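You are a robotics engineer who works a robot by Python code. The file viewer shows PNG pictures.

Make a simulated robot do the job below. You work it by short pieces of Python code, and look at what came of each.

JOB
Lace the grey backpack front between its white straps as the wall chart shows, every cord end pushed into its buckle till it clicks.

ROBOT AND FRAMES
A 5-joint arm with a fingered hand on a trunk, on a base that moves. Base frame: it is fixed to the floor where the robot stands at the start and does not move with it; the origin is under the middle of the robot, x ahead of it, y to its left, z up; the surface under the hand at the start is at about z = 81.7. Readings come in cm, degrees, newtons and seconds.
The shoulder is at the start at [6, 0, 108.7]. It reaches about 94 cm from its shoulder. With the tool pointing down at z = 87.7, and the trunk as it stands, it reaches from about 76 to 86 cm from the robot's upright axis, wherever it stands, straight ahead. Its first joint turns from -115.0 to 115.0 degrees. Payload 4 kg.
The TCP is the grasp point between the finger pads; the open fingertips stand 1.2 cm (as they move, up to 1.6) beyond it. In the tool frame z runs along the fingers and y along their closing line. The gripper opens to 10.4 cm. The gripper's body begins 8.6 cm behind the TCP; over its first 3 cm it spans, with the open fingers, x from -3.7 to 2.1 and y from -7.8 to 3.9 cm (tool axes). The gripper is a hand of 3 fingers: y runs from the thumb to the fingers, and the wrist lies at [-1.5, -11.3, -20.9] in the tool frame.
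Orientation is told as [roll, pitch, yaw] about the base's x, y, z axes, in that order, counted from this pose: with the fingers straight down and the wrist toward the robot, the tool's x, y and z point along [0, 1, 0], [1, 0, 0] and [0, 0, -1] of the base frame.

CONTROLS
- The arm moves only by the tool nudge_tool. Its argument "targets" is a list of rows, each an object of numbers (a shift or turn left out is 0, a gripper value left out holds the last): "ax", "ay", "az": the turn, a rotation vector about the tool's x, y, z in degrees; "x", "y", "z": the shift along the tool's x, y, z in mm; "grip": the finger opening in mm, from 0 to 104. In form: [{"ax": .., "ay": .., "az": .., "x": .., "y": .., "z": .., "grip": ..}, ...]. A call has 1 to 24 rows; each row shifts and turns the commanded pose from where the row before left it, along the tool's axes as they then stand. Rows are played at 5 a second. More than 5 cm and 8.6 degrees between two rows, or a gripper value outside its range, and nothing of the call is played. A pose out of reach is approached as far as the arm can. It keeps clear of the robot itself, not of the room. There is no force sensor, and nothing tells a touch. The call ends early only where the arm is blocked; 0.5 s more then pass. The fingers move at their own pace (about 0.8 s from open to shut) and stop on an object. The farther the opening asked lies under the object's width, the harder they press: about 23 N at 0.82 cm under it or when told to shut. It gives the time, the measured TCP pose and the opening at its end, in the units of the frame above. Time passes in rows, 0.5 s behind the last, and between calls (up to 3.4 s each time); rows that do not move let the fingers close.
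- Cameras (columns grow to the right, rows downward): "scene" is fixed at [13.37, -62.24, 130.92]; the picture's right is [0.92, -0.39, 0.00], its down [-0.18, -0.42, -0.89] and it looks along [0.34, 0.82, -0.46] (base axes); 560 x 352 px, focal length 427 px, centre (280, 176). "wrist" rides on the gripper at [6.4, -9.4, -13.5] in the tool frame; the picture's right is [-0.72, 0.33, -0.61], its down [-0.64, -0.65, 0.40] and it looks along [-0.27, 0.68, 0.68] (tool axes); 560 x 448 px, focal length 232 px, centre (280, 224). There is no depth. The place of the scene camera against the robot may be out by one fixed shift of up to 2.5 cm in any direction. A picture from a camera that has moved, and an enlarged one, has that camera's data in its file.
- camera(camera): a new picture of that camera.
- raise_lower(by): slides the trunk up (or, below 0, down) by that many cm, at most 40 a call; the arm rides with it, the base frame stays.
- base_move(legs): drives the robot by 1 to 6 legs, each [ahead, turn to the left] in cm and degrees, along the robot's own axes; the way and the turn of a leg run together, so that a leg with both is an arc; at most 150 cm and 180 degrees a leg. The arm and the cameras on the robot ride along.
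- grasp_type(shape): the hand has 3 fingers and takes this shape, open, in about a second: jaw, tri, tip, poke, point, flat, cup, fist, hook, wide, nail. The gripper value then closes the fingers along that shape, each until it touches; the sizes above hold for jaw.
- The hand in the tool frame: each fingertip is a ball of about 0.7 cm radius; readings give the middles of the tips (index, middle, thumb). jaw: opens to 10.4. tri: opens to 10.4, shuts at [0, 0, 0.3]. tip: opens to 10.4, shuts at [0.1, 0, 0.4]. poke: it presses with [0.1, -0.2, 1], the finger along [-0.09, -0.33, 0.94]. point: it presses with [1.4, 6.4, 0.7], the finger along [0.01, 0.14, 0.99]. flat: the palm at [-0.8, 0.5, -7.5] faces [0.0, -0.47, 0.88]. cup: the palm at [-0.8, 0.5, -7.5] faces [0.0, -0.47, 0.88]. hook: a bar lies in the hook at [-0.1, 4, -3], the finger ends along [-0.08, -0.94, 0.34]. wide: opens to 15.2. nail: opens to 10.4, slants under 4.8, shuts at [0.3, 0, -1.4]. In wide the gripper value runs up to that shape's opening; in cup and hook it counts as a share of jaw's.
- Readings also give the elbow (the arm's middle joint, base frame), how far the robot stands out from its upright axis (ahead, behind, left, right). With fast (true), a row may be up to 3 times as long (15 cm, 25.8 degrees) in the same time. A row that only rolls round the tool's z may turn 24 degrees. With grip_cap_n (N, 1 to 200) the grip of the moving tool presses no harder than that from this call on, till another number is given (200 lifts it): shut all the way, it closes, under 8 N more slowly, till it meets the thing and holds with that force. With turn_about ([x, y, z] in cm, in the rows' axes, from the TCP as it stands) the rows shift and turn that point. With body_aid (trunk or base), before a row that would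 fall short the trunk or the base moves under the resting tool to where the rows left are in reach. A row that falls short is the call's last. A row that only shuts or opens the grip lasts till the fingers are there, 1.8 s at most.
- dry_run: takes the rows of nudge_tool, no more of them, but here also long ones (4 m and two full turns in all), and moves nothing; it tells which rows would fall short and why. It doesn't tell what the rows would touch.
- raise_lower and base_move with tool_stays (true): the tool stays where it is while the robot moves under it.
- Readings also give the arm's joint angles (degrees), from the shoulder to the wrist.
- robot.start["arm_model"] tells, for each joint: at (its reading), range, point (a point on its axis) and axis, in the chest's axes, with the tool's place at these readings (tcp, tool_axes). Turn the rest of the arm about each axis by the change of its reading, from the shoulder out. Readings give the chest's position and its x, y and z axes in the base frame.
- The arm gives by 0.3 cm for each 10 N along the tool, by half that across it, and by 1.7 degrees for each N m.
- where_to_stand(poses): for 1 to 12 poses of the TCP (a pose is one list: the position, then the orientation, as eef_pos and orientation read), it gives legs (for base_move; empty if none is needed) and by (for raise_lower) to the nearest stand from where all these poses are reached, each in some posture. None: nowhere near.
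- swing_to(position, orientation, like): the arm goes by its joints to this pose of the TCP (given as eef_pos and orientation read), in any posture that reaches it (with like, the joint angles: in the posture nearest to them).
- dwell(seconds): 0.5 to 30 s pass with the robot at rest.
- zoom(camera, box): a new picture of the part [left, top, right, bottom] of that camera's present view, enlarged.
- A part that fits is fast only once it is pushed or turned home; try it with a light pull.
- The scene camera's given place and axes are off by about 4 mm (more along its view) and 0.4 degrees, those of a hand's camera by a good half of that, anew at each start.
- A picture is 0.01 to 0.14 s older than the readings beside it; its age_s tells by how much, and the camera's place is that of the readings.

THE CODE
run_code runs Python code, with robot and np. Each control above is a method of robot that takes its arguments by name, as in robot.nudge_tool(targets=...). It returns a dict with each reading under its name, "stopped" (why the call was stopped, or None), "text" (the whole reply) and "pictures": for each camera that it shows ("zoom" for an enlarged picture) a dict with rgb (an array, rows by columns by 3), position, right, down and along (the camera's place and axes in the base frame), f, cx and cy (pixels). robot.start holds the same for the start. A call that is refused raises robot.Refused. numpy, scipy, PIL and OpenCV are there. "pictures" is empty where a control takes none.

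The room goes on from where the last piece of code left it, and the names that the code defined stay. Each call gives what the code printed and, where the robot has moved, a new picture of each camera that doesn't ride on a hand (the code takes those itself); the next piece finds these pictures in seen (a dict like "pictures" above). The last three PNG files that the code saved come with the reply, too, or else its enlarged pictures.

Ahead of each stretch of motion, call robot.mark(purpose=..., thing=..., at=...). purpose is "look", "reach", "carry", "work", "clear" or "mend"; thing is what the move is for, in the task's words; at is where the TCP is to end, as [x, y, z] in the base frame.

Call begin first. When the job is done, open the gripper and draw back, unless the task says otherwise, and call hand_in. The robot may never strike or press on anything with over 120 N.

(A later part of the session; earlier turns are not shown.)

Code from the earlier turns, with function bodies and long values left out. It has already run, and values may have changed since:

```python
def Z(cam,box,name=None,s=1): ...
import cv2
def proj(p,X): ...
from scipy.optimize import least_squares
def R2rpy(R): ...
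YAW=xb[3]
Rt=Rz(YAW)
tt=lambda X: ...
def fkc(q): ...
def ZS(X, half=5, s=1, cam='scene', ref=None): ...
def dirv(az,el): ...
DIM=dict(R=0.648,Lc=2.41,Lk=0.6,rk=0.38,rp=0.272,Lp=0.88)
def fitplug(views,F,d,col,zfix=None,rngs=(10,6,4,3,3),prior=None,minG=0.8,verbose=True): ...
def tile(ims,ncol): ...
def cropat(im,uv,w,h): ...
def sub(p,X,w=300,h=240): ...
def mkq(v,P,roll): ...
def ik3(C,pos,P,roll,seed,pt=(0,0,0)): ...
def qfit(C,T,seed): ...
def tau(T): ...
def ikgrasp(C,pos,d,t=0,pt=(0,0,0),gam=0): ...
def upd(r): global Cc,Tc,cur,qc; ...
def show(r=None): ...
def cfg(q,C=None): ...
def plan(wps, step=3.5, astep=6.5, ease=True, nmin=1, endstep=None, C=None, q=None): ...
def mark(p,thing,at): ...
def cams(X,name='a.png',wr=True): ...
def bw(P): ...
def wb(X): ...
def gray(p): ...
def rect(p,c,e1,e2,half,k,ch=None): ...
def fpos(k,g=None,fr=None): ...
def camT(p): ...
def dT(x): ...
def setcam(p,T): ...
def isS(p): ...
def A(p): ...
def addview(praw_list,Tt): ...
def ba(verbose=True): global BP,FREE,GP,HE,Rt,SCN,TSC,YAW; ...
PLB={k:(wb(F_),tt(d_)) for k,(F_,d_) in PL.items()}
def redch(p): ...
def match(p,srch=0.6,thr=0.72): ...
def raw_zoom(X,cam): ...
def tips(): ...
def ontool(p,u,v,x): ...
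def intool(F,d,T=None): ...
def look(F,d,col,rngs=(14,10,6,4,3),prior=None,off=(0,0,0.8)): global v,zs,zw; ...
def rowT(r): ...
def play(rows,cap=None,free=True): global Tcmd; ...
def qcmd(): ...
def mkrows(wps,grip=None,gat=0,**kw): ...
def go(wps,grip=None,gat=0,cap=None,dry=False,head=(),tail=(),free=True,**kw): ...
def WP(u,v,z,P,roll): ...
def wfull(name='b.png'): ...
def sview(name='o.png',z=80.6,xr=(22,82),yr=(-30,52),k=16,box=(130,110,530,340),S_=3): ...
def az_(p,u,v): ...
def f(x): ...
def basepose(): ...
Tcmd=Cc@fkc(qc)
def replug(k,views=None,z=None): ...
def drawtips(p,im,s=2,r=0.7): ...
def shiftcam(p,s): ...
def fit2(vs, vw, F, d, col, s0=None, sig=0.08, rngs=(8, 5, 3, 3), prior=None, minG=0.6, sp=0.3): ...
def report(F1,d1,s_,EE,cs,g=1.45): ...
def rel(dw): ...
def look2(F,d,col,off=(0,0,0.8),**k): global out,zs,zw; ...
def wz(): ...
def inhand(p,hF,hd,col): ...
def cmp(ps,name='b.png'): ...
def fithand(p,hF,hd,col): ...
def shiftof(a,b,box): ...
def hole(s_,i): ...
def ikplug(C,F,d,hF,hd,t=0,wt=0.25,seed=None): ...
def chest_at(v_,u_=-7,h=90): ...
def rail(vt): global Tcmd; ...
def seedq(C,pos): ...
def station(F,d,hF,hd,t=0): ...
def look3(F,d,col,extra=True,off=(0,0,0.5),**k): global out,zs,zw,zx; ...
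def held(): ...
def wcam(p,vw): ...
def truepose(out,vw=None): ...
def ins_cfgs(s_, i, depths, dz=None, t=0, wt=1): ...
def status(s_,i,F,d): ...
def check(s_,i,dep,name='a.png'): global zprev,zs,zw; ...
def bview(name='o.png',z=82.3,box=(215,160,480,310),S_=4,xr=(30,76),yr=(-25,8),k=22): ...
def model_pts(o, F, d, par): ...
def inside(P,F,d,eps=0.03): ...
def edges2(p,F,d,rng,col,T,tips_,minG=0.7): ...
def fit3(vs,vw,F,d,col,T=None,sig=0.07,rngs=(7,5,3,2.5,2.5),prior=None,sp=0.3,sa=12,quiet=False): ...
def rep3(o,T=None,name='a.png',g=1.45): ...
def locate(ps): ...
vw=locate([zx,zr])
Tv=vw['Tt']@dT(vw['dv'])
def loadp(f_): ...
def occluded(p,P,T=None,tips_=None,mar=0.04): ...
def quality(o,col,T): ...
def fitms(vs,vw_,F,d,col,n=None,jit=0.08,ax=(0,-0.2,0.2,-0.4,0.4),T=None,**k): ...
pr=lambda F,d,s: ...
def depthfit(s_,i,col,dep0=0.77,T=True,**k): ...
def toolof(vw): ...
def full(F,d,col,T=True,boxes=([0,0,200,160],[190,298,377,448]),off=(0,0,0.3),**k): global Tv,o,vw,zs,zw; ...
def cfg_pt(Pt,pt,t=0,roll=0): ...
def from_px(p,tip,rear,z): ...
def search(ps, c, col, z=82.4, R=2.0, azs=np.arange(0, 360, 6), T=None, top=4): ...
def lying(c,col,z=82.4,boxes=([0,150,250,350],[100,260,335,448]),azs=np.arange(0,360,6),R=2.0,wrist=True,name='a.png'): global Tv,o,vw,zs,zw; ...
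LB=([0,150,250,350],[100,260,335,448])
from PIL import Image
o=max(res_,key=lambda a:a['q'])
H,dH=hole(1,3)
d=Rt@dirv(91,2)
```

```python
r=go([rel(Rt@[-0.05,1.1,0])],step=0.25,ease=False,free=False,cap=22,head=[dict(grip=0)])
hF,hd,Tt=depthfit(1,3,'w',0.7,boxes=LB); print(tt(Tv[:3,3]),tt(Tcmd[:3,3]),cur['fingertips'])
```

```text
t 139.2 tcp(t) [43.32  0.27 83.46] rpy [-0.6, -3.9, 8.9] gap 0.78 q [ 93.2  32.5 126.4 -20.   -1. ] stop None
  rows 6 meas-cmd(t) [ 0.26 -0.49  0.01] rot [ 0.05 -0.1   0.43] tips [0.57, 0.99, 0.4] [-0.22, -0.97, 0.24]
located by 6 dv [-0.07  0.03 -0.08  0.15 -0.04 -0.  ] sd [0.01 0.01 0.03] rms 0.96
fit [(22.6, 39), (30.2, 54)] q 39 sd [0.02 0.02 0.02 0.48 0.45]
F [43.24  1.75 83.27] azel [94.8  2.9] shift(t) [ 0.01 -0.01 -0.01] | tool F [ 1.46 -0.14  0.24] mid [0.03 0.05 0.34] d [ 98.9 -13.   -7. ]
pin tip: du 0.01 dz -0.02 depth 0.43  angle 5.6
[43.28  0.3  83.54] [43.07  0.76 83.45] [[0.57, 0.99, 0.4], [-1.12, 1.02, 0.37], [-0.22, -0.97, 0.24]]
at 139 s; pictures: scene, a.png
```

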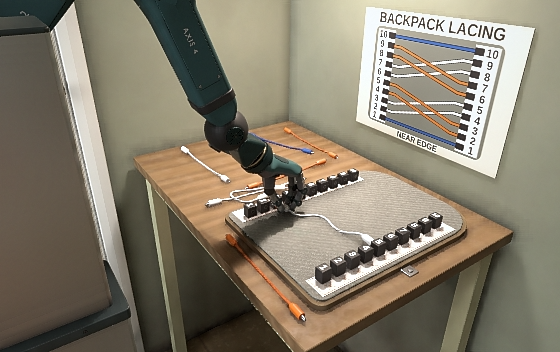

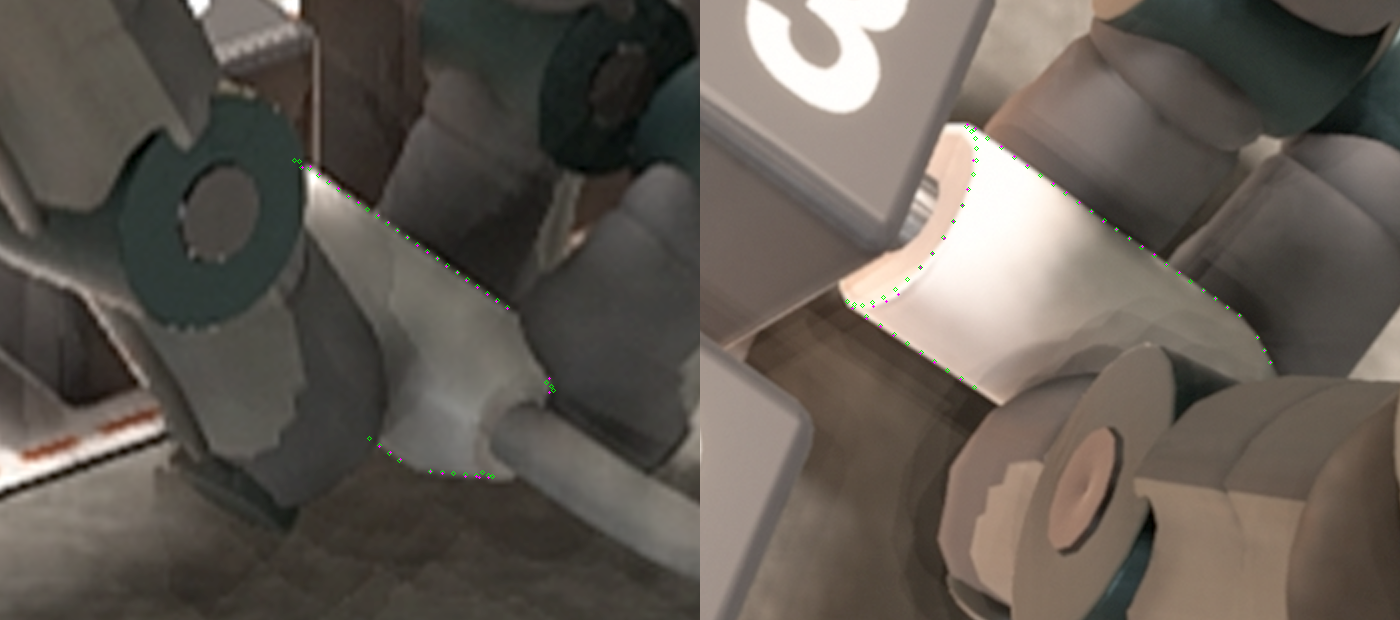

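```python
r=go([rel(Rt@[-0.17,0.1,0.1]),rel(Rt@[-0.17,0.45,0.1])],step=0.22,ease=False,free=False)
hF,hd,Tt=depthfit(1,3,'w',0.7,boxes=LB); print(tt(Tv[:3,3]),tt(Tcmd[:3,3]),cur['fingertips'])
```

```text
t 140.1 tcp(t) [43.22  0.68 83.43] rpy [-0.6, -4.2, 9.4] gap 0.79 q [ 92.9  32.3 126.8 -20.3  -1. ] stop None
  rows 3 meas-cmd(t) [ 0.33 -0.53 -0.12] rot [-0.25 -0.11  0.44] tips [0.59, 1.09, 0.37] [-0.22, -0.97, 0.24]
located by 6 dv [ 0.02 -0.06 -0.03  0.17 -0.05 -0.02] sd [0.01 0.01 0.03] rms 0.93
fit [(26.0, 44), (15.9, 29)] q 31 sd [0.02 0.03 0.02 0.59 0.63]
F [43.21  2.12 83.3 ] azel [92.9  1.5] shift(t) [ 0.   -0.   -0.01] | tool F [ 1.44 -0.05  0.28] mid [-0.    0.09  0.34] d [99.5 -9.1 -4.5]
pin tip: du 0.01 dz -0.01 depth 0.80  angle 3.3
[43.17  0.69 83.6 ] [42.9   1.21 83.55] [[0.59, 1.09, 0.37], [-1.18, 1.22, 0.35], [-0.22, -0.97, 0.24]]
at 140 s; pictures: scene, a.png
```

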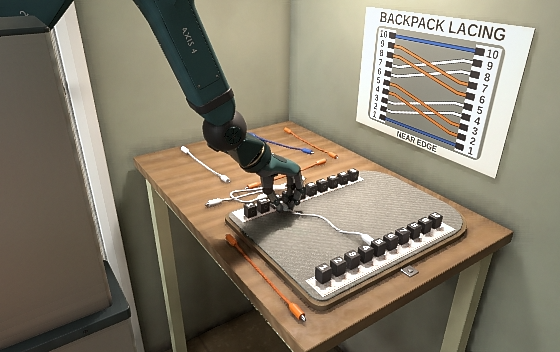

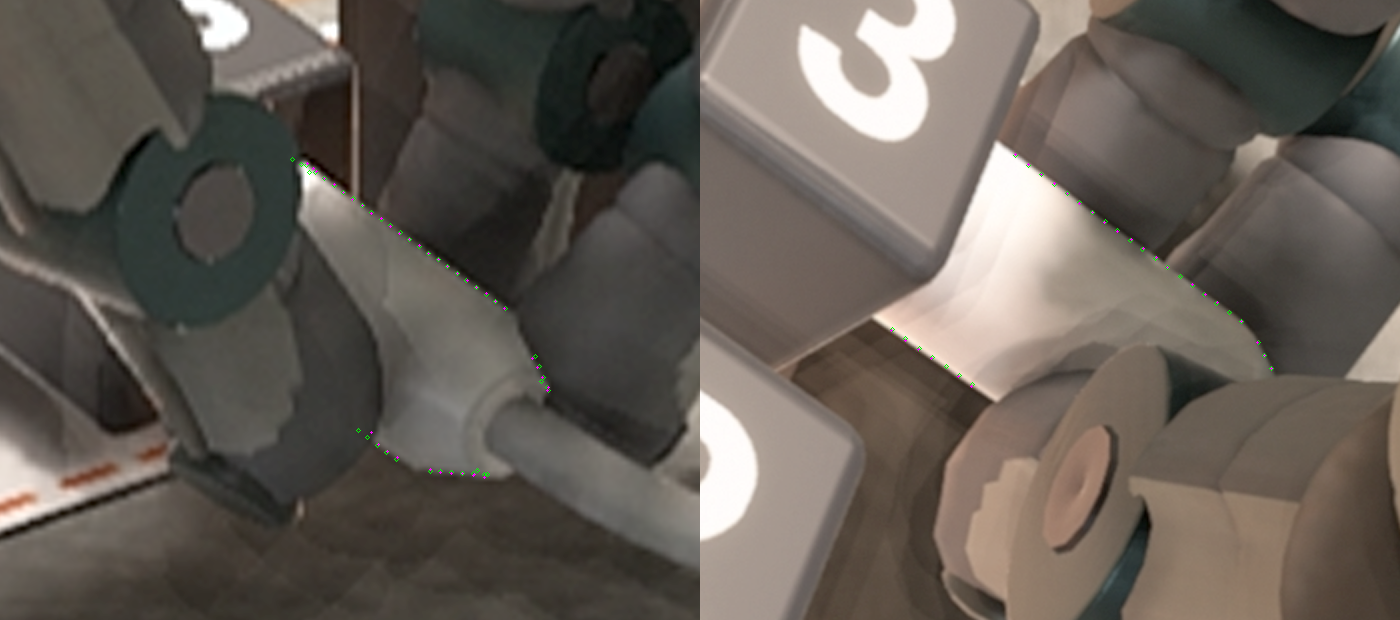

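```python
r=go([rel(Rt@[0,0.15,0])],step=0.2,ease=False,free=False,tail=[{}])
hF,hd,Tt=depthfit(1,3,'w',0.8,boxes=LB); print(tt(Tv[:3,3]),tt(Tcmd[:3,3]),cur['fingertips'])
```

```text
t 140.6 tcp(t) [43.23  0.69 83.44] rpy [-0.6, -4.2, 9.5] gap 0.79 q [ 92.8  32.3 126.8 -20.3  -1.1] stop None
  rows 2 meas-cmd(t) [ 0.33 -0.67 -0.11] rot [-0.25 -0.12  0.51] tips [0.59, 1.09, 0.37] [-0.22, -0.97, 0.24]
located by 6 dv [ 0.01 -0.07 -0.03  0.14 -0.05 -0.05] sd [0.01 0.01 0.03] rms 0.92
fit [(26.4, 44), (16.9, 29)] q 32 sd [0.02 0.02 0.02 0.57 0.62]
F [43.2   2.13 83.3 ] azel [93.1  1.2] shift(t) [ 0.01 -0.   -0.01] | tool F [ 1.43 -0.05  0.28] mid [-0.01  0.09  0.34] d [99.5 -9.4 -4. ]
pin tip: du 0.00 dz -0.01 depth 0.81  angle 3.3
[43.17  0.7  83.61] [42.9   1.36 83.55] [[0.59, 1.09, 0.37], [-1.18, 1.22, 0.35], [-0.22, -0.97, 0.24]]
at 141 s; pictures: scene, a.png
```

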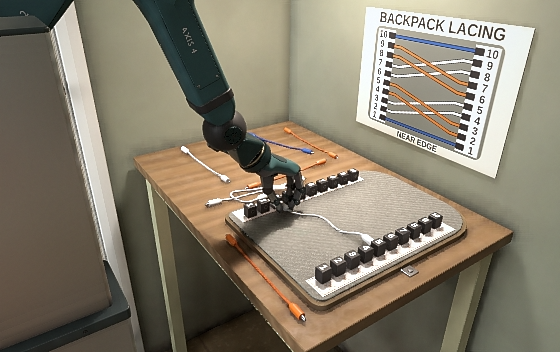

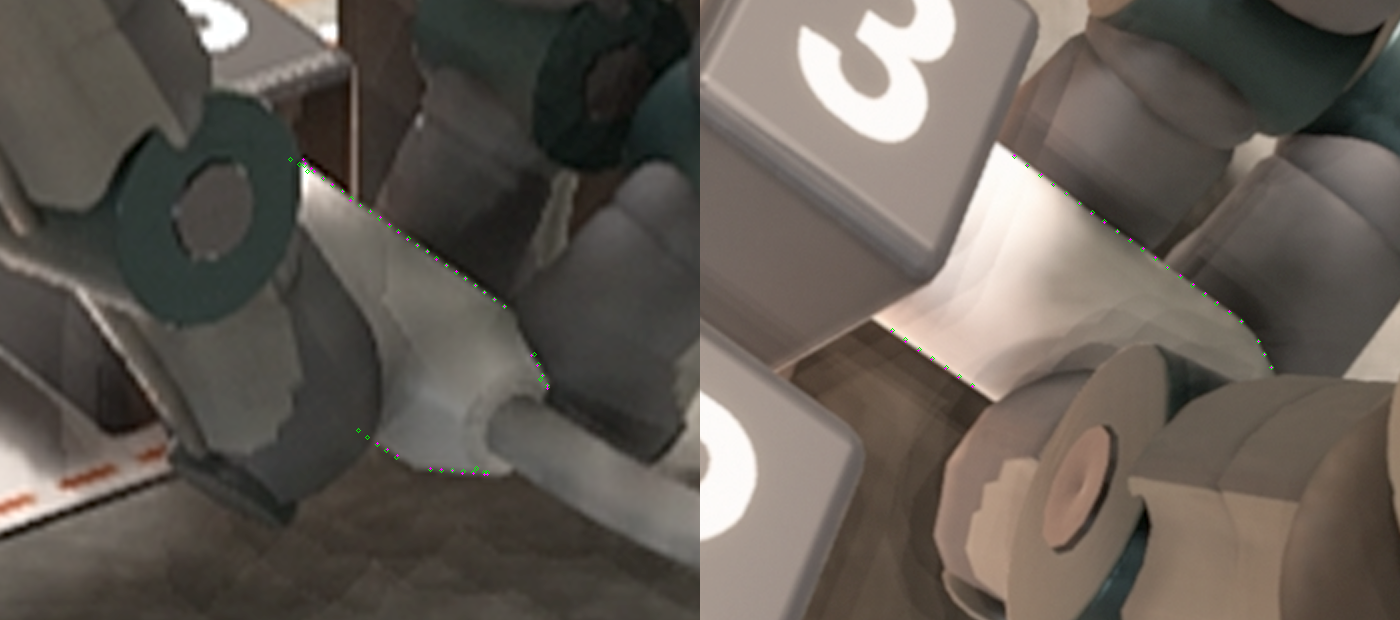

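```python
r=go([rel(Rt@[0.12,-0.95,-0.05])],step=0.35,ease=False,free=False,tail=[{},dict(grip=19)])
hF,hd,Tt=depthfit(1,3,'w',0.8,boxes=LB); print(tt(Tv[:3,3]),tt(Tcmd[:3,3]),cur['fingertips'])
```

```text
t 142.4 tcp(t) [43.11  0.4  83.41] rpy [-0.7, -3.9, 9.1] gap 2.0 q [ 93.2  32.5 126.4 -19.7  -1.1] stop None
  rows 5 meas-cmd(t) [ 0.1  -0.01 -0.09] rot [ 0.04 -0.17 -0.17] tips [0.59, 1.74, 0.43] [0.06, -1.78, 0.24]
located by 6 dv [ 0.08 -0.07 -0.1   0.1  -0.04 -0.03] sd [0.01 0.01 0.03] rms 0.92
fit [(36.1, 65), (22.8, 40)] q 43 sd [0.01 0.02 0.02 0.47 0.48]
F [43.18  2.13 83.32] azel [92.1  3.1] shift(t) [ 0.02  0.01 -0.01] | tool F [ 1.66 -0.15  0.16] mid [ 0.22 -0.03  0.27] d [99.4 -8.1 -7.4]
pin tip: du -0.01 dz 0.04 depth 0.81  angle 3.8
[43.22  0.46 83.52] [43.02  0.41 83.5 ] [[0.59, 1.74, 0.43], [-1.05, 1.75, 0.43], [0.06, -1.78, 0.24]]
at 142 s; pictures: scene, a.png
```

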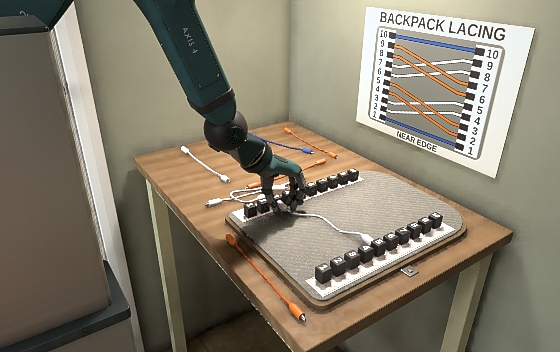

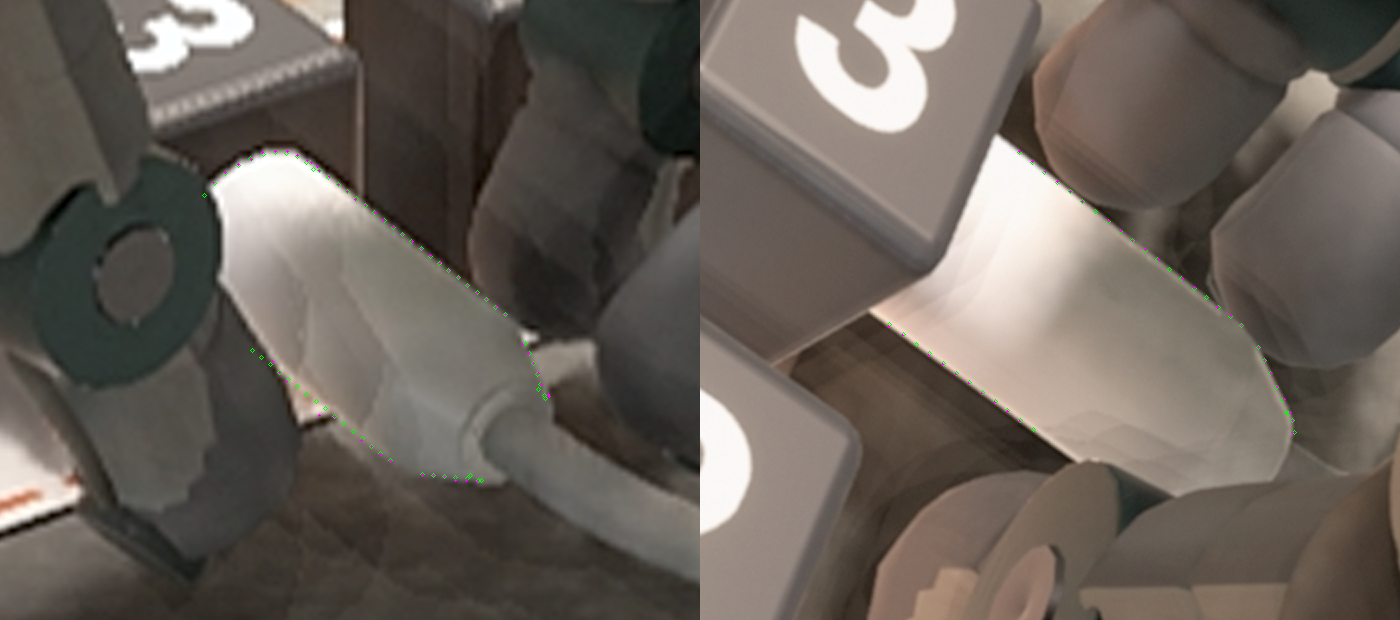

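```python
zs2=ZS(Tv[:3,3]+[0,0,1.2]); p=A(zs2); Tk=Tv.copy()
im=cv2.resize((255*(zs2['rgb']/255.)**0.65).astype(np.uint8),None,fx=3,fy=3,interpolation=cv2.INTER_CUBIC)
for t in cur['fingertips']:
    X=Tk[:3,:3]@np.array(t)+Tk[:3,3]; uv=proj(p,X)*3; cv2.circle(im,(int(uv[0]),int(uv[1])),int(0.7*3*p['f']/np.linalg.norm(X-p['position'])),(0,255,0),1)
im=im[:,400:1400].copy(); Image.fromarray(im).save('a.png')
zw2=Z('wrist',[215,180,345,330]); pw=wcam(zw2,vw)
im2=cv2.resize((255*(zw2['rgb']/255.)**0.65).astype(np.uint8),None,fx=2,fy=2,interpolation=cv2.INTER_CUBIC)
for t in cur['fingertips']:
    X=Tk[:3,:3]@np.array(t)+Tk[:3,3]; uv=proj(pw,X)*2; cv2.circle(im2,(int(uv[0]),int(uv[1])),int(0.7*2*pw['f']/np.linalg.norm(X-pw['position'])),(0,255,0),1)
Image.fromarray(im2).save('b.png'); print(im.shape,im2.shape)
```

```text
(1056, 1000, 3) (896, 1120, 3)
at 142 s; pictures: a.png, b.png
```

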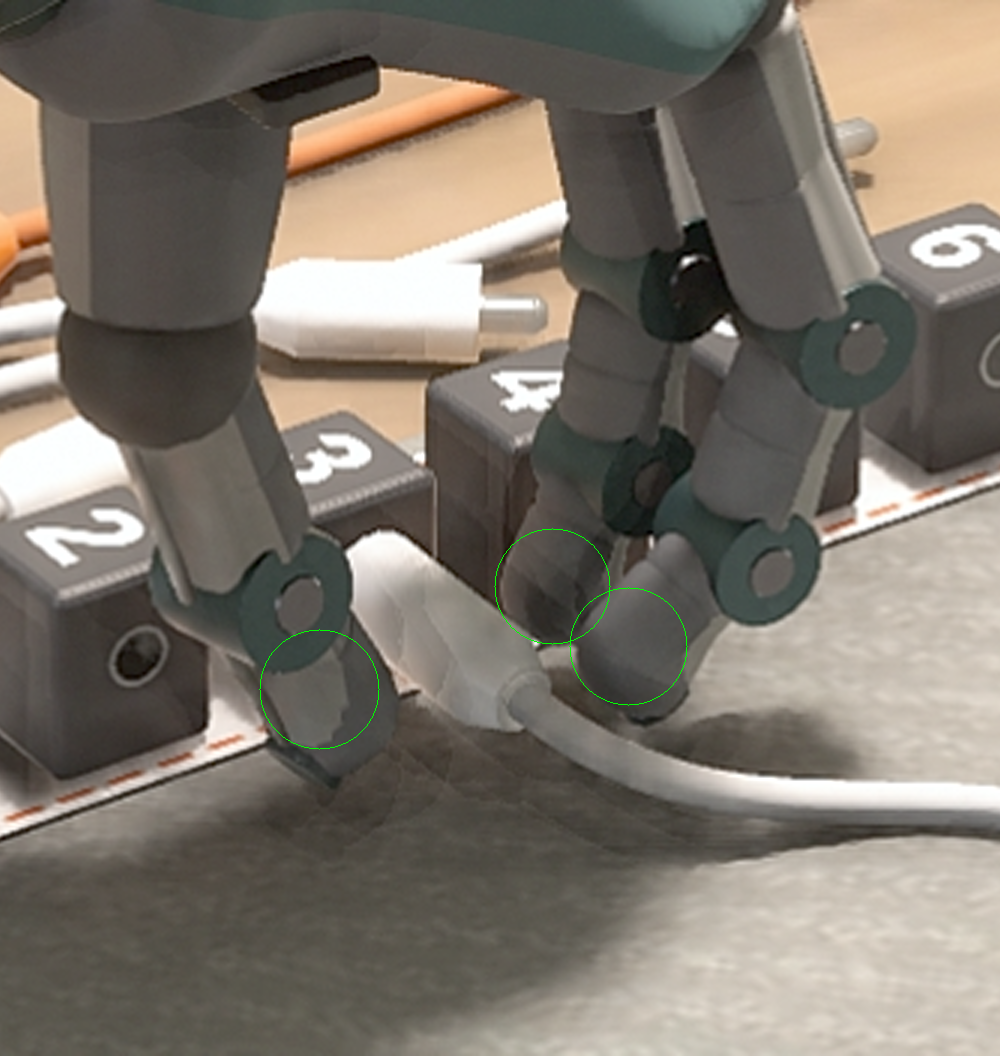

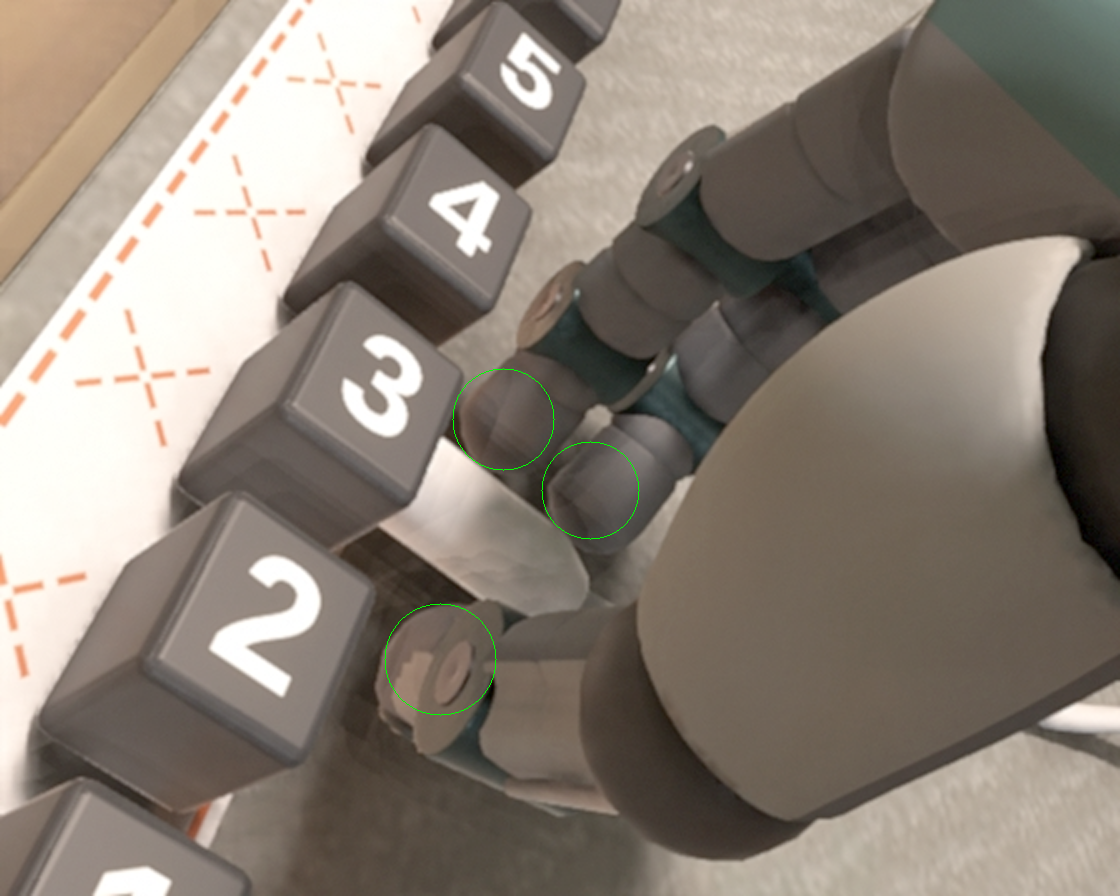

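```python
Ti=np.linalg.inv(Tk)
def tw(X): return Tk[:3,:3]@np.array(X,float)+Tk[:3,3]
def knuck(s,w,x0):
    s=np.array([(s[0]+400)/3,s[1]/3]); w=np.array(w)/2
    f=lambda x: np.r_[proj(p,tw([x[0]-x[3],x[1],x[2]]))-s,proj(pw,tw([x[0]+x[3],x[1],x[2]]))-w,(x[3]-0.85)*3]
    r_=least_squares(f,np.r_[x0,0.8]); return r_.x,r_.fun
print('thumb DIP',knuck((298,600),(455,672),[0,-2.5,-1]))
print('index DIP',knuck((652,482),(550,305),[.6,2.5,-1]))
print('index PIP',knuck((697,282),(680,172),[.6,3.5,-3]))
def onx(s,x):
    s=np.array([(s[0]+400)/3,s[1]/3]); r_=least_squares(lambda v: proj(p,tw([x,v[0],v[1]]))-s,[0,0]); return r_.x
for x in(-2.0,-2.15,-2.3): print('mid DIP',x,onx((771,572),x),'PIP',onx((860,348),x-0.15))
print('thumb ball',onx((158,350),0.2),'thumb nail',onx((333,783),-0.35),'mid nail',onx((640,720),-1.3))
print(p['f']/np.linalg.norm(Tk[:3,3]-p['position'])*3)
```

```text
thumb DIP (array([-0.72, -3.63, -3.13,  2.15]), array([-1.56,  1.4 ,  0.75, -0.81,  3.9 ]))
index DIP (array([ 0.78,  3.06, -0.52,  0.31]), array([-1.17,  1.72,  1.  , -1.24, -1.61]))
index PIP (array([ 0.86,  3.78, -3.12,  0.51]), array([-0.21,  0.42,  0.2 , -0.27, -1.01]))
mid DIP -2.0 [ 3.16 -0.55] PIP [ 4.4  -3.19]
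mid DIP -2.15 [ 3.06 -0.66] PIP [ 4.3 -3.3]
mid DIP -2.3 [ 2.96 -0.77] PIP [ 4.2  -3.41]
thumb ball [-3.44 -4.85] thumb nail [-1.92  1.26] mid nail [1.7 1.3]
85.59154173908652
at 142 s; pictures: none, as the robot has not moved
```

```python
def onxw(w,x):
    r_=least_squares(lambda v: proj(pw,tw([x,v[0],v[1]]))-np.array(w)/2,[0,0]); return r_.x
for w in (0.7,0.8,0.9,1.0): print(w,'thumb DIP',onx((298,600),0.06-w),onxw((455,672),0.06+w),'| index DIP',onx((652,482),0.7-w),onxw((550,305),0.7+w),'| index PIP',onx((697,282),0.85-w),onxw((680,172),0.85+w))
for x in (1.0,1.2,1.4,1.6): print(x,onxw((550,305),x),onxw((680,172),x))
for x in (-0.3,0,0.3,0.6): print(x,onx((652,482),x),onx((697,282),x))
for x in (-0.5,-0.3,-0.1): print('mid +x face',x,onxw((645,385),x))
```

```text
0.7 thumb DIP [-2.36 -1.56] [-2.88 -1.72] | index DIP [ 2.83 -0.91] [ 2.32 -1.25] | index PIP [ 3.67 -3.26] [ 3.31 -3.48]
0.8 thumb DIP [-2.41 -1.63] [-2.99 -1.93] | index DIP [ 2.77 -0.98] [ 2.08 -1.49] | index PIP [ 3.61 -3.33] [ 3.05 -3.69]
0.9 thumb DIP [-2.46 -1.7 ] [-3.11 -2.14] | index DIP [ 2.71 -1.05] [ 1.85 -1.73] | index PIP [ 3.55 -3.4 ] [ 2.79 -3.9 ]
1.0 thumb DIP [-2.52 -1.78] [-3.22 -2.35] | index DIP [ 2.64 -1.12] [ 1.62 -1.98] | index PIP [ 3.48 -3.47] [ 2.53 -4.1 ]
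1.0 [ 3.25 -0.27] [ 4.74 -2.35]
1.2 [ 2.78 -0.76] [ 4.22 -2.76]
1.4 [ 2.32 -1.25] [ 3.7  -3.18]
1.6 [ 1.85 -1.73] [ 3.18 -3.59]
-0.3 [ 2.64 -1.12] [ 3.39 -3.57]
0 [ 2.83 -0.91] [ 3.58 -3.36]
0.3 [ 3.01 -0.69] [ 3.77 -3.16]
0.6 [ 3.2  -0.48] [ 3.95 -2.96]
mid +x face -0.5 [ 2.68 -0.91]
mid +x face -0.3 [ 2.33 -1.27]
mid +x face -0.1 [ 1.99 -1.64]
at 142 s; pictures: none, as the robot has not moved
```

```python
def handpts(g):
    # spheres (centre, radius) in the tool frame for tip spacing g (tip y)
    S=[]; dy=g-1.76
    for tip,dip,pip,hw,r,rd in (([.6,1.76,.39],[.62,2.85,-.85],[.75,3.6,-3.3],.7,.7,.66),([-1.1,1.76,.39],[-1.45,2.9,-.8],[-1.7,4.1,-3.3],.78,.7,.66),([0,-1.76,.27],[.05,-2.45,-1.4],[.2,-3.44,-4.85],.82,.8,.75)):
        sg=np.sign(tip[1]); tip=np.array(tip)+[0,sg*dy,0]; dip=np.array(dip)+[0,sg*dy,0]; pip=np.array(pip)+[0,sg*dy*.7,0]
        for t in np.linspace(0,1,7): S.append(np.r_[tip+t*(dip-tip),r-0.05*t])
        for t in np.linspace(.2,1,6): S.append(np.r_[dip+t*(pip-dip),r-0.05])
        for a in np.arange(0,360,20):
            for x in(-hw,0,hw): S.append(np.r_[dip+[x,rd*np.cos(np.radians(a)),rd*np.sin(np.radians(a))],0])
        for x in(-.4,0,.4): S.append(np.r_[tip+[x,-sg*.12,1.0],0])
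    return np.array(S)
def clear(T,g,side,i,nb):
    S=handpts(g); P=(S[:,:3]@T[:3,:3].T+T[:3,3])@Rt; r=S[:,3]; H=tt(hole(side,i)[0]); P=P-H; P[:,1]*=side
    out={}
    m=9
    for k in(-1,0,1,2):
        if not 1<=i+k<=10: continue
        q=np.abs(P-[3.2*k,1.0,-0.2])-[1.1-.15,1.0-.15,1.33-.15]; d=np.linalg.norm(np.maximum(q,0),axis=1)+np.minimum(q.max(1),0)-.15-r; m=min(m,d.min())
    out['buckle']=m
    for k in nb:
        s=np.linspace(0,3.0,31); R_=np.interp(s,[0,2.41,3.01],[.65,.65,.38]); rho=np.hypot(P[:,0]-3.2*k,P[:,2])
        d=np.hypot(np.maximum(rho[:,None]-R_,0),P[:,1,None]+0.07+s).min(1)-r; out[k]=d.min()
    return {k:round(float(v),2) for k,v in out.items()}
def Tins(C,side,i,dep,back,zt,t,roll):
    # hand pose that holds the plug (at depth dep) with its axis through tool point (x0,0,zt), 'back' behind the front face
    H,dH=hole(side,i); X=H+(dep-DIM['Lp']-back)*dH
    q,e=ik3(C,X,143+t,roll,seedq(C,X),pt=(0,0,zt)); return C@fkc(q),q
for side,i,va in((-1,4,-23.3),(1,4,-5.7)):
  C=chest_at(va)
  for t,roll in ((0,0),(-5,0),(-5,side*8),(-10,side*5),(-16,0)):
    b1,b2=(1.75,2.35) if side<0 else (1.2,1.85)
    T1,_=Tins(C,side,i,0.17,b1,0.72,t,0); T2,_=Tins(C,side,i,0.17,b2,0.33,t,roll); T3,_=Tins(C,side,i,0.81,b2-0.28,0.33,t,roll)
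    print(side,t,roll,'yaw %.1f'%(R2rpy(T3[:3,:3])[2]-YAW if np.isscalar(YAW) else 0),'st1',clear(T1,1.6,side,i,(-1,1)),'regrip',clear(T2,1.6,side,i,(-1,1)),'home',clear(T3,1.15,side,i,(-1,1)),'open',clear(T3,1.5,side,i,(-1,1)))
print(clear(Tk@np.eye(4),1.76,1,3,()))
```

```text
-1 0 0 yaw -2.0 st1 {'buckle': 0.14, -1: 0.21, 1: 0.09} regrip {'buckle': 0.77, -1: 0.25, 1: -0.18} home {'buckle': -0.19, -1: 0.49, 1: 0.17} open {'buckle': -0.2, -1: 0.16, 1: -0.08}
-1 -5 0 yaw -2.0 st1 {'buckle': 0.18, -1: 0.1, 1: 0.27} regrip {'buckle': 0.77, -1: 0.16, 1: -0.0} home {'buckle': -0.18, -1: 0.38, 1: 0.35} open {'buckle': -0.19, -1: 0.06, 1: 0.09}
-1 -5 -8 yaw 5.0 st1 {'buckle': 0.18, -1: 0.1, 1: 0.27} regrip {'buckle': 1.15, -1: 0.09, 1: -0.05} home {'buckle': 0.16, -1: 0.38, 1: 0.3} open {'buckle': 0.17, -1: 0.06, 1: 0.04}
-1 -10 -5 yaw 2.4 st1 {'buckle': 0.3, -1: -0.03, 1: 0.43} regrip {'buckle': 1.01, -1: -0.0, 1: 0.13} home {'buckle': 0.05, -1: 0.24, 1: 0.48} open {'buckle': 0.06, -1: -0.07, 1: 0.22}
-1 -16 0 yaw -2.0 st1 {'buckle': 0.51, -1: -0.22, 1: 0.59} regrip {'buckle': 0.81, -1: -0.13, 1: 0.32} home {'buckle': 0.06, -1: 0.06, 1: 0.66} open {'buckle': 0.03, -1: -0.26, 1: 0.39}
1 0 0 yaw -1.3 st1 {'buckle': 0.66, -1: 0.21, 1: 0.08} regrip {'buckle': 1.33, -1: 0.07, 1: -0.17} home {'buckle': 0.38, -1: 0.49, 1: 0.17} open {'buckle': 0.37, -1: 0.16, 1: -0.09}
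1 -5 0 yaw -1.3 st1 {'buckle': 0.68, -1: 0.1, 1: 0.25} regrip {'buckle': 1.33, -1: -0.04, 1: -0.01} home {'buckle': 0.37, -1: 0.38, 1: 0.35} open {'buckle': 0.37, -1: 0.05, 1: 0.08}
1 -5 8 yaw -8.3 st1 {'buckle': 0.68, -1: 0.1, 1: 0.25} regrip {'buckle': 1.35, -1: -0.01, 1: -0.01} home {'buckle': 0.54, -1: 0.39, 1: 0.34} open {'buckle': 0.5, -1: 0.07, 1: 0.07}
1 -10 5 yaw -5.7 st1 {'buckle': 0.73, -1: -0.04, 1: 0.4} regrip {'buckle': 1.42, -1: -0.16, 1: 0.13} home {'buckle': 0.48, -1: 0.25, 1: 0.49} open {'buckle': 0.56, -1: -0.07, 1: 0.22}
1 -16 0 yaw -1.3 st1 {'buckle': 0.74, -1: -0.22, 1: 0.54} regrip {'buckle': 1.35, -1: -0.35, 1: 0.29} home {'buckle': 0.38, -1: 0.06, 1: 0.65} open {'buckle': 0.41, -1: -0.26, 1: 0.38}
{'buckle': 0.52}
at 142 s; pictures: none, as the robot has not moved
```

```python
def here(va,c):
    # a config meant for the station va, as it stands from the present base
    c=np.array(c,float).copy(); c[:3]=(Cc@np.linalg.inv(chest_at(va))@np.r_[c[:3],1])[:3]; return c
def pickcfg(F,d,side,z,back=None,C=None,t=-3,gam=0,maxroll=8):
    # grasp config: plug axis under the TCP, 'back' behind the front face; roll takes up part of a yaw mismatch
    C=Cc if C is None else C; back=(1.75 if side<0 else 1.25) if back is None else back
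    X=F-back*d; X=np.r_[X[:2],z-0.72]; best=None
    for roll in np.arange(-maxroll,maxroll+.1,1.):
        q,e=ik3(C,X,143+t,roll,seedq(C,X),pt=(0,0,0.72)); T=C@fkc(q); a=np.degrees(np.arcsin(T[:3,1]@d))-gam
        c=max(abs(a)-5,0)+0.6*abs(roll)+100*e
        if best is None or c<best[0]: best=(c,cfg(q,C),a,e)
    print('pick roll %.0f in-hand yaw %.1f err %.2f'%(best[1][4],best[2],best[3])); return best[1]
F,d=bw(PLB['w2R'][0]),Rt@PLB['w2R'][1]
cp=pickcfg(F,d,-1,81.35,C=chest_at(11)); ch=cp.copy(); ch[2]=86.6
mark('clear','white cord end in L3',rel([0,0,3]))
c1=rel(Rt@[0,-0.1,2.6]); c2=here(11,ch); c1b=(c1+c2)/2; c1b[2]=87.2
r=go([c1,c1b,c2])
mark('reach','white cord for L2-R4',cp)
rail(11)
hF,hd,Tt=lying(F-1.3*d,'w',z=80.62,boxes=None,azs=np.arange(-110,-60,5),R=1.0)
```

```text
pick roll 0 in-hand yaw -2.0 err 0.00
t 143.8 tcp(t) [40.9   8.13 86.73] rpy [-0.1, -2.8, 17.2] gap 1.98 q [ 84.4  25.4 130.1 -15.3  -0.2] stop None
  rows 5 meas-cmd(t) [-0.    0.03  0.13] rot [ 0.18 -0.09 -0.13] tips [0.63, 1.61, 0.46] [0.06, -1.78, 0.24]
base [-7.19 11.28 90.34] asked 11 0.4 meas-cmd [-0.16  0.08 -0.07]
t 145.4 tcp(t) [40.65 23.9  86.57] rpy [-0.1, -2.8, 17.9] gap 1.98 q [ 84.3  25.4 130.2 -15.3  -0.1] stop None
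no features
fit [(71.5, 115), (50.5, 86)]
F [41.19 21.49 80.64] azel [-86.5  -0.5] shift(t) [ 0.05 -0.05 -0.06] | tool F [-2.38 -0.11  5.95] mid [-0.94 -0.04  5.94] d [-99.9  -4.6   0.8]
at 145 s; pictures: scene, a.png
```

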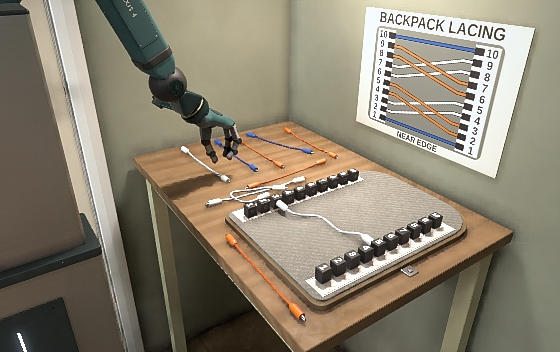

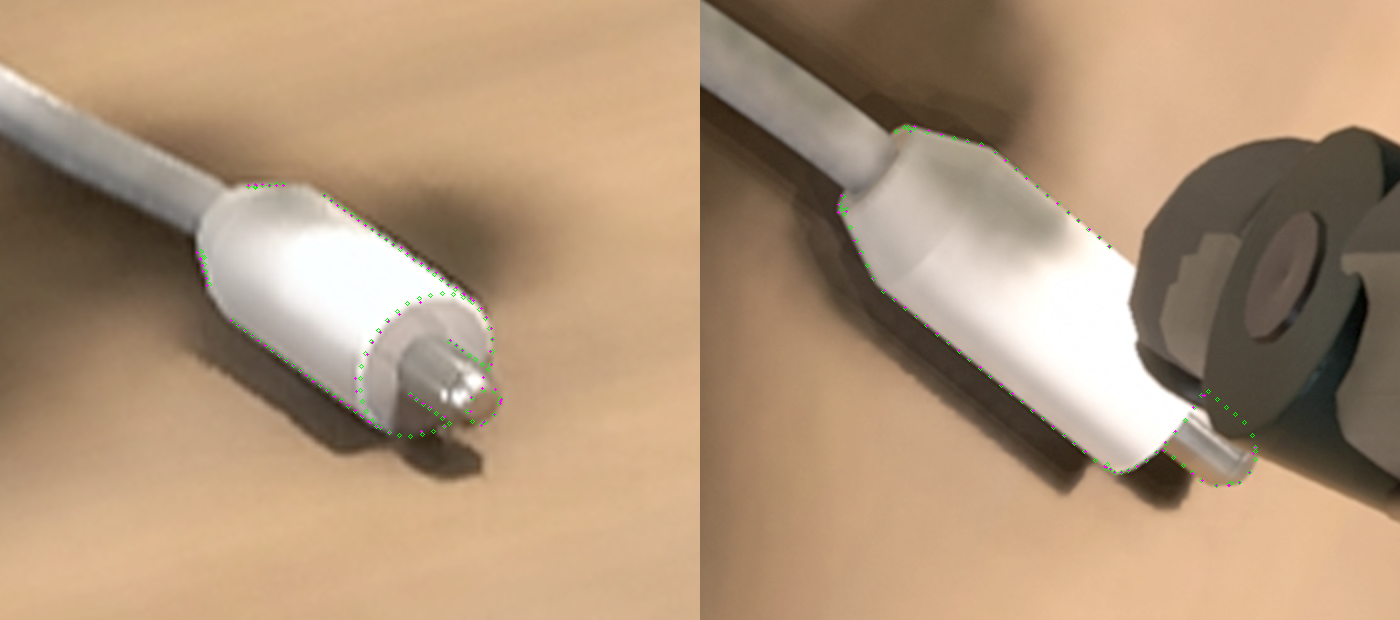

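```python
bview('b.png')
def cmdof(c,k=0.7):
    c=np.array(c,float).copy(); c[:3]+=k*(Tcmd[:3,3]-Tt[:3,3]); return c
cp=pickcfg(o['F'],o['d'],-1,81.36); c=cmdof(cp); cm=c.copy(); cm[2]+=1.8
r=go([cm,c],step=1.8,free=True)
r=play([dict(grip=0)],cap=5,free=False)
hF,hd,Tt=full(o['F'],o['d'],'w',boxes=None); print(tt(Tt[:3,3]),tt(Tcmd[:3,3]),cur['fingertips'])
```

```text
pick roll 0 in-hand yaw -1.8 err 0.00
t 146.8 tcp(t) [40.87 23.16 81.51] rpy [-0.2, -2.7, 17.4] gap 1.98 q [ 85.1  34.4 128.6 -22.8  -0.3] stop None
  rows 5 meas-cmd(t) [-0.17 -0.07  0.13] rot [ 0.28 -0.15 -0.26] tips [0.63, 1.61, 0.46] [0.06, -1.78, 0.24]
t 148.1 tcp(t) [40.86 23.16 81.55] rpy [-0.2, -2.8, 17.4] gap 0.77 q [ 85.1  34.3 128.7 -22.8  -0.3] stop None
  rows 1 meas-cmd(t) [-0.13 -0.05  0.13] rot [ 0.13 -0.12 -0.21] tips [0.68, 1.05, 0.42] [0.0, -1.14, 0.29]
no features
fit [(56.7, 101), (20.6, 35)] q 57 sd [0.02 0.07 0.04 0.44 0.42]
F [41.18 21.61 80.55] azel [-86.8  -0.6] shift(t) [ 0.09 -0.03  0.04] | tool F [-1.64 -0.08  0.77] mid [-0.19 -0.03  0.75] d [-99.9  -3.9   1.1]
[41.07 23.25 81.32] [40.99 23.21 81.42] [[0.68, 1.05, 0.42], [-1.12, 1.1, 0.46], [0.0, -1.14, 0.29]]
at 148 s; pictures: scene, b.png, a.png
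```

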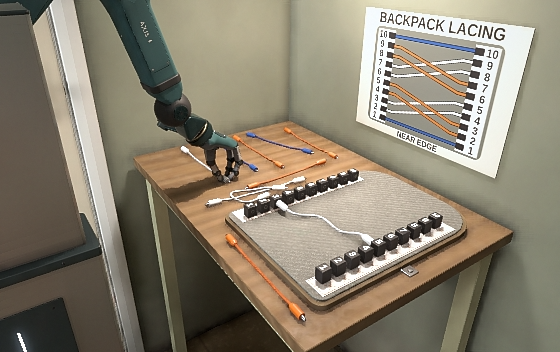

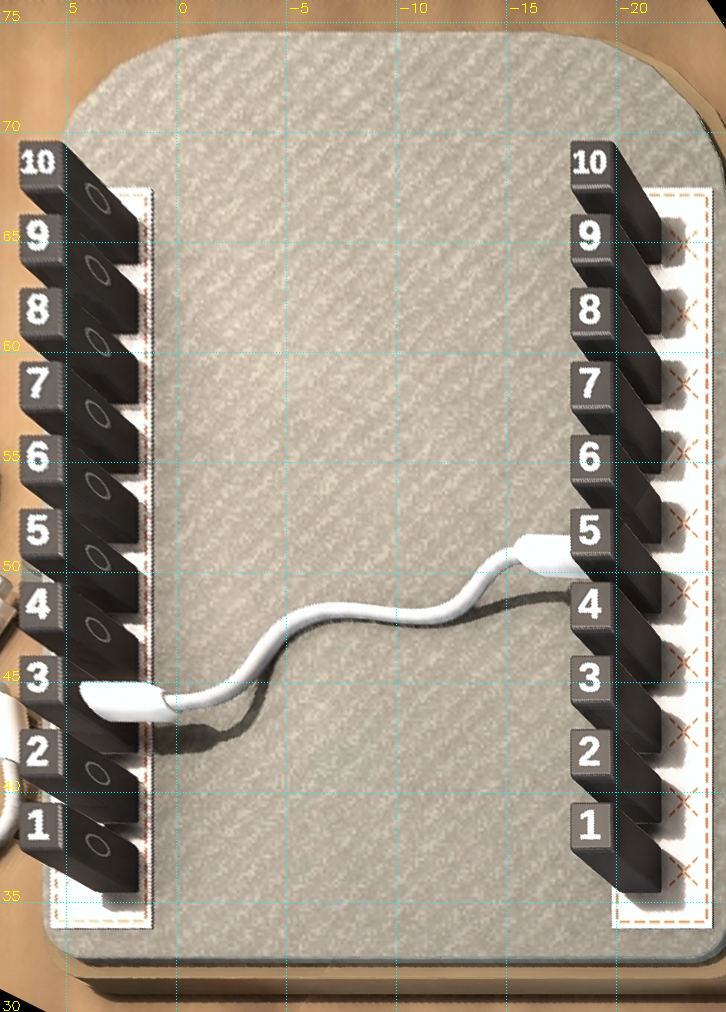

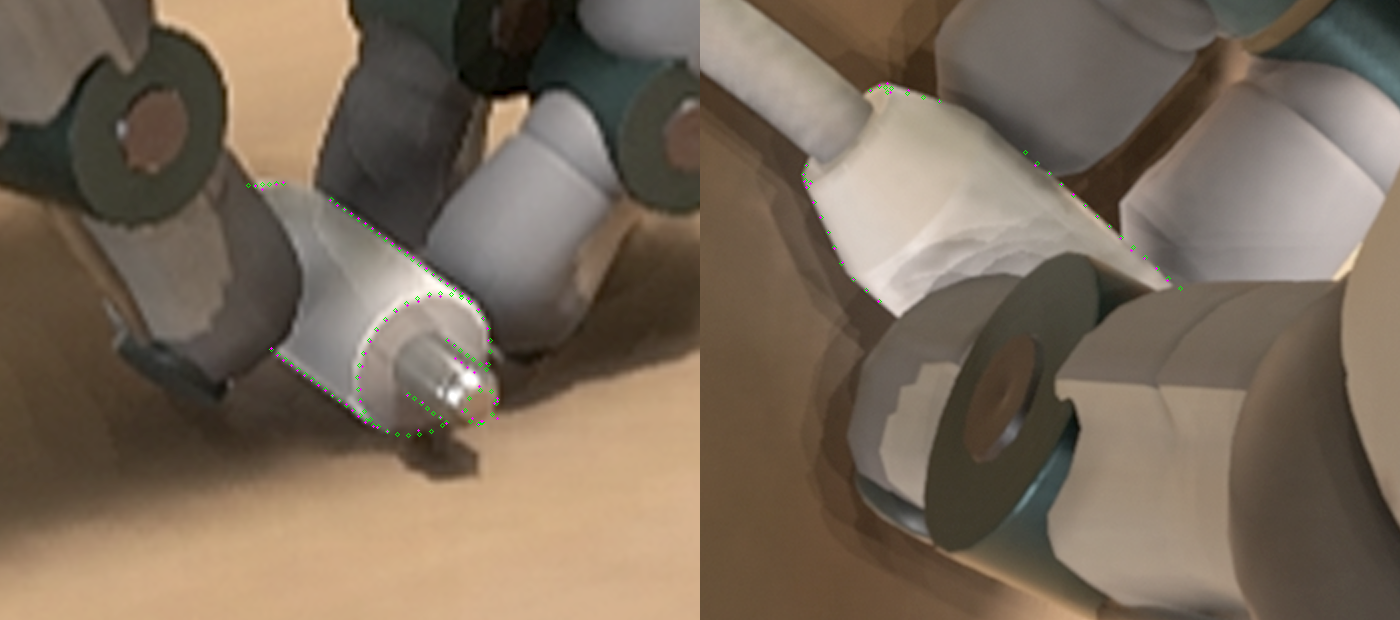

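```python
H,dH=hole(-1,4); va,m=station(H+(0.17-.88)*dH,dH,hF,hd,t=-10); print(va,m)
ctop=here(va,WP(40.5,-3.5,109.5,140,0)); print(tt(ctop[:3]))
c0=cfg(qcmd()); c1=c0.copy(); c1[2]+=3; c2=(c0+ctop)/2; c2[:2]=c0[:2]+0.75*(ctop[:2]-c0[:2]); c2[2]=97
mark('carry','white cord for L2-R4',H+[0,2.8,0.7])
r=go([c1,c2,ctop],step=3.0)
rail(va)
def hang(name='a.png'):
    X=Tc[:3,3]+Tc[:3,0]*3.3+[0,0,-22.5]; z1=ZS(X); z2=raw_zoom(X,'wrist'); 
    Image.fromarray(tile([cv2.resize(z1['rgb'],None,fx=1.25,fy=1.25),cv2.resize(z2['rgb'],None,fx=1.25,fy=1.25)],2)).save(name); return A(z1),A(z2)
h1,h2=hang()
```

```text
-25.9649152363756 0.022046582894632502
[ 40.15  33.91 109.5 ]
t 150.9 tcp(t) [ 40.3   33.9  109.51] rpy [-0.2, -3.0, 29.6] gap 0.65 q [ 72.7   1.6 115.4  23.   -0.2] stop None
  rows 12 meas-cmd(t) [ 0.15 -0.01  0.01] rot [-0.01 -0.2   0.  ] tips [0.56, 0.98, 0.43] [0.0, -1.14, 0.29]
base [ -6.91 -25.25  90.62] asked -26.0 -0.3 meas-cmd [ 0.08  0.11 -0.12]
t 154.0 tcp(t) [ 40.48  -2.17 109.28] rpy [-0.2, -3.0, 30.0] gap 0.66 q [ 72.7   1.5 115.6  22.9  -0.2] stop None
at 156 s; pictures: scene, a.png
```

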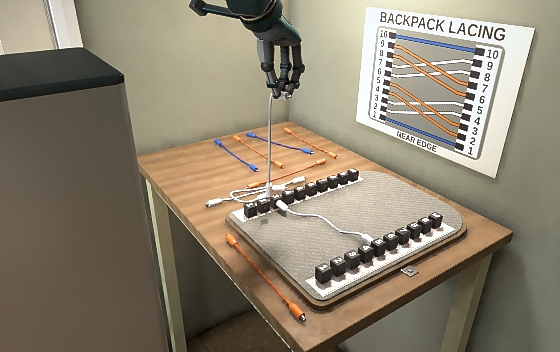

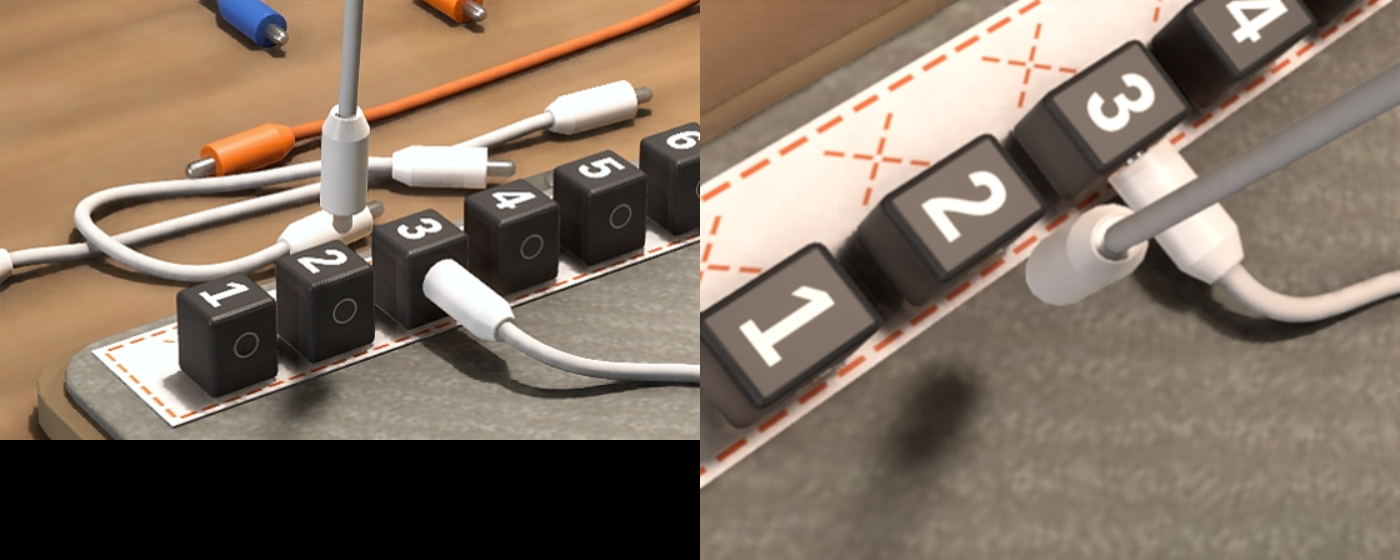

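```python
def tri2(p1,uv1,p2,uv2):
    s=least_squares(lambda X:np.r_[proj(p1,X)-uv1,proj(p2,X)-uv2],Tc[:3,3]-[0,0,20]); return s.x,s.fun
X,e=tri2(h1,np.array([348,110])/1.25,h2,np.array([408,243])/1.25); print(tt(X),e,tt(X-Tc[:3,3]),Tc[:3,:3].T@(X-Tc[:3,3]))
```

```text
[39.53  1.   90.35] [ 2.71 -0.97 -1.51  0.31] [ -0.95   3.16 -18.93] [ 3.37 -0.91 18.9 ]
at 156 s; pictures: none, as the robot has not moved
```

```python
def precfg(side,i,dep,dz=0,t=-8,wt=3):
    H,dH=hole(side,i); tipF=hF+DIM['Lp']*hd
    q0,m,ta,e=ikplug(Cc,H,dH,tipF,hd,t,wt); q,e=ik3(Cc,H+dep*dH+[0,0,dz],q0[1:4].sum(),q0[4],q0,pt=tipF); precfg.m=m
    return cfg(q)
c5,c6=precfg(-1,4,-0.45,2.3,t=-12),precfg(-1,4,-0.45,0,t=-12); print(precfg.m,tt(c6[:3]),c6[3:])
r=go([WP(40.3,-2.3,105.5,140,0),WP(40.2,-8.6,101.0,139,0),WP(40.2,-14.5,95.5,137,0),WP(42,-17.8,90.5,134,c6[4]/2),c5,c6],step=2.0)
RB=([0,0,200,160],[190,298,377,448])
F,d=held(); hF,hd,Tt=full(F,d,'w',boxes=RB); status(-1,4,o['F'],o['d']); print(tt(Tt[:3,3]),tt(Tcmd[:3,3]),cur['fingertips'])
bview('b.png')
```

```text
0.37434243643299925 [ 46.21 -16.82  84.05] [130.97  -1.76]
t 160.5 tcp(t) [ 46.15 -16.76  84.32] rpy [-1.5, -12.0, 14.5] gap 0.65 q [ 89.6  34.3 126.1 -29.4  -1.9] stop None
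  rows 19 meas-cmd(t) [-0.06  0.06  0.26] rot [-0.   -0.11 -0.07] tips [0.56, 0.98, 0.43] [0.11, -1.11, 0.23]
located by 14 dv [ 0.01 -0.04 -0.01  0.   -0.01  0.06] sd [0.01 0.01 0.01] rms 0.72
fit [(39.4, 72), (14.2, 25)] q 39 sd [0.01 0.02 0.02 0.53 0.46]
F [ 46.25 -18.45  83.48] azel [-91.9   3.3] shift(t) [-0. -0. -0.] | tool F [-1.67 -0.14  0.93] mid [-0.23 -0.05  0.99] d [-99.7  -6.5  -4.7]
pin tip: du -0.13 dz 0.20 depth -0.48  angle 3.8
[ 46.13 -16.75  84.37] [ 46.19 -16.8   84.13] [[0.56, 0.98, 0.43], [-1.07, 0.86, 0.43], [0.11, -1.11, 0.23]]
at 160 s; pictures: scene, a.png, b.png
```

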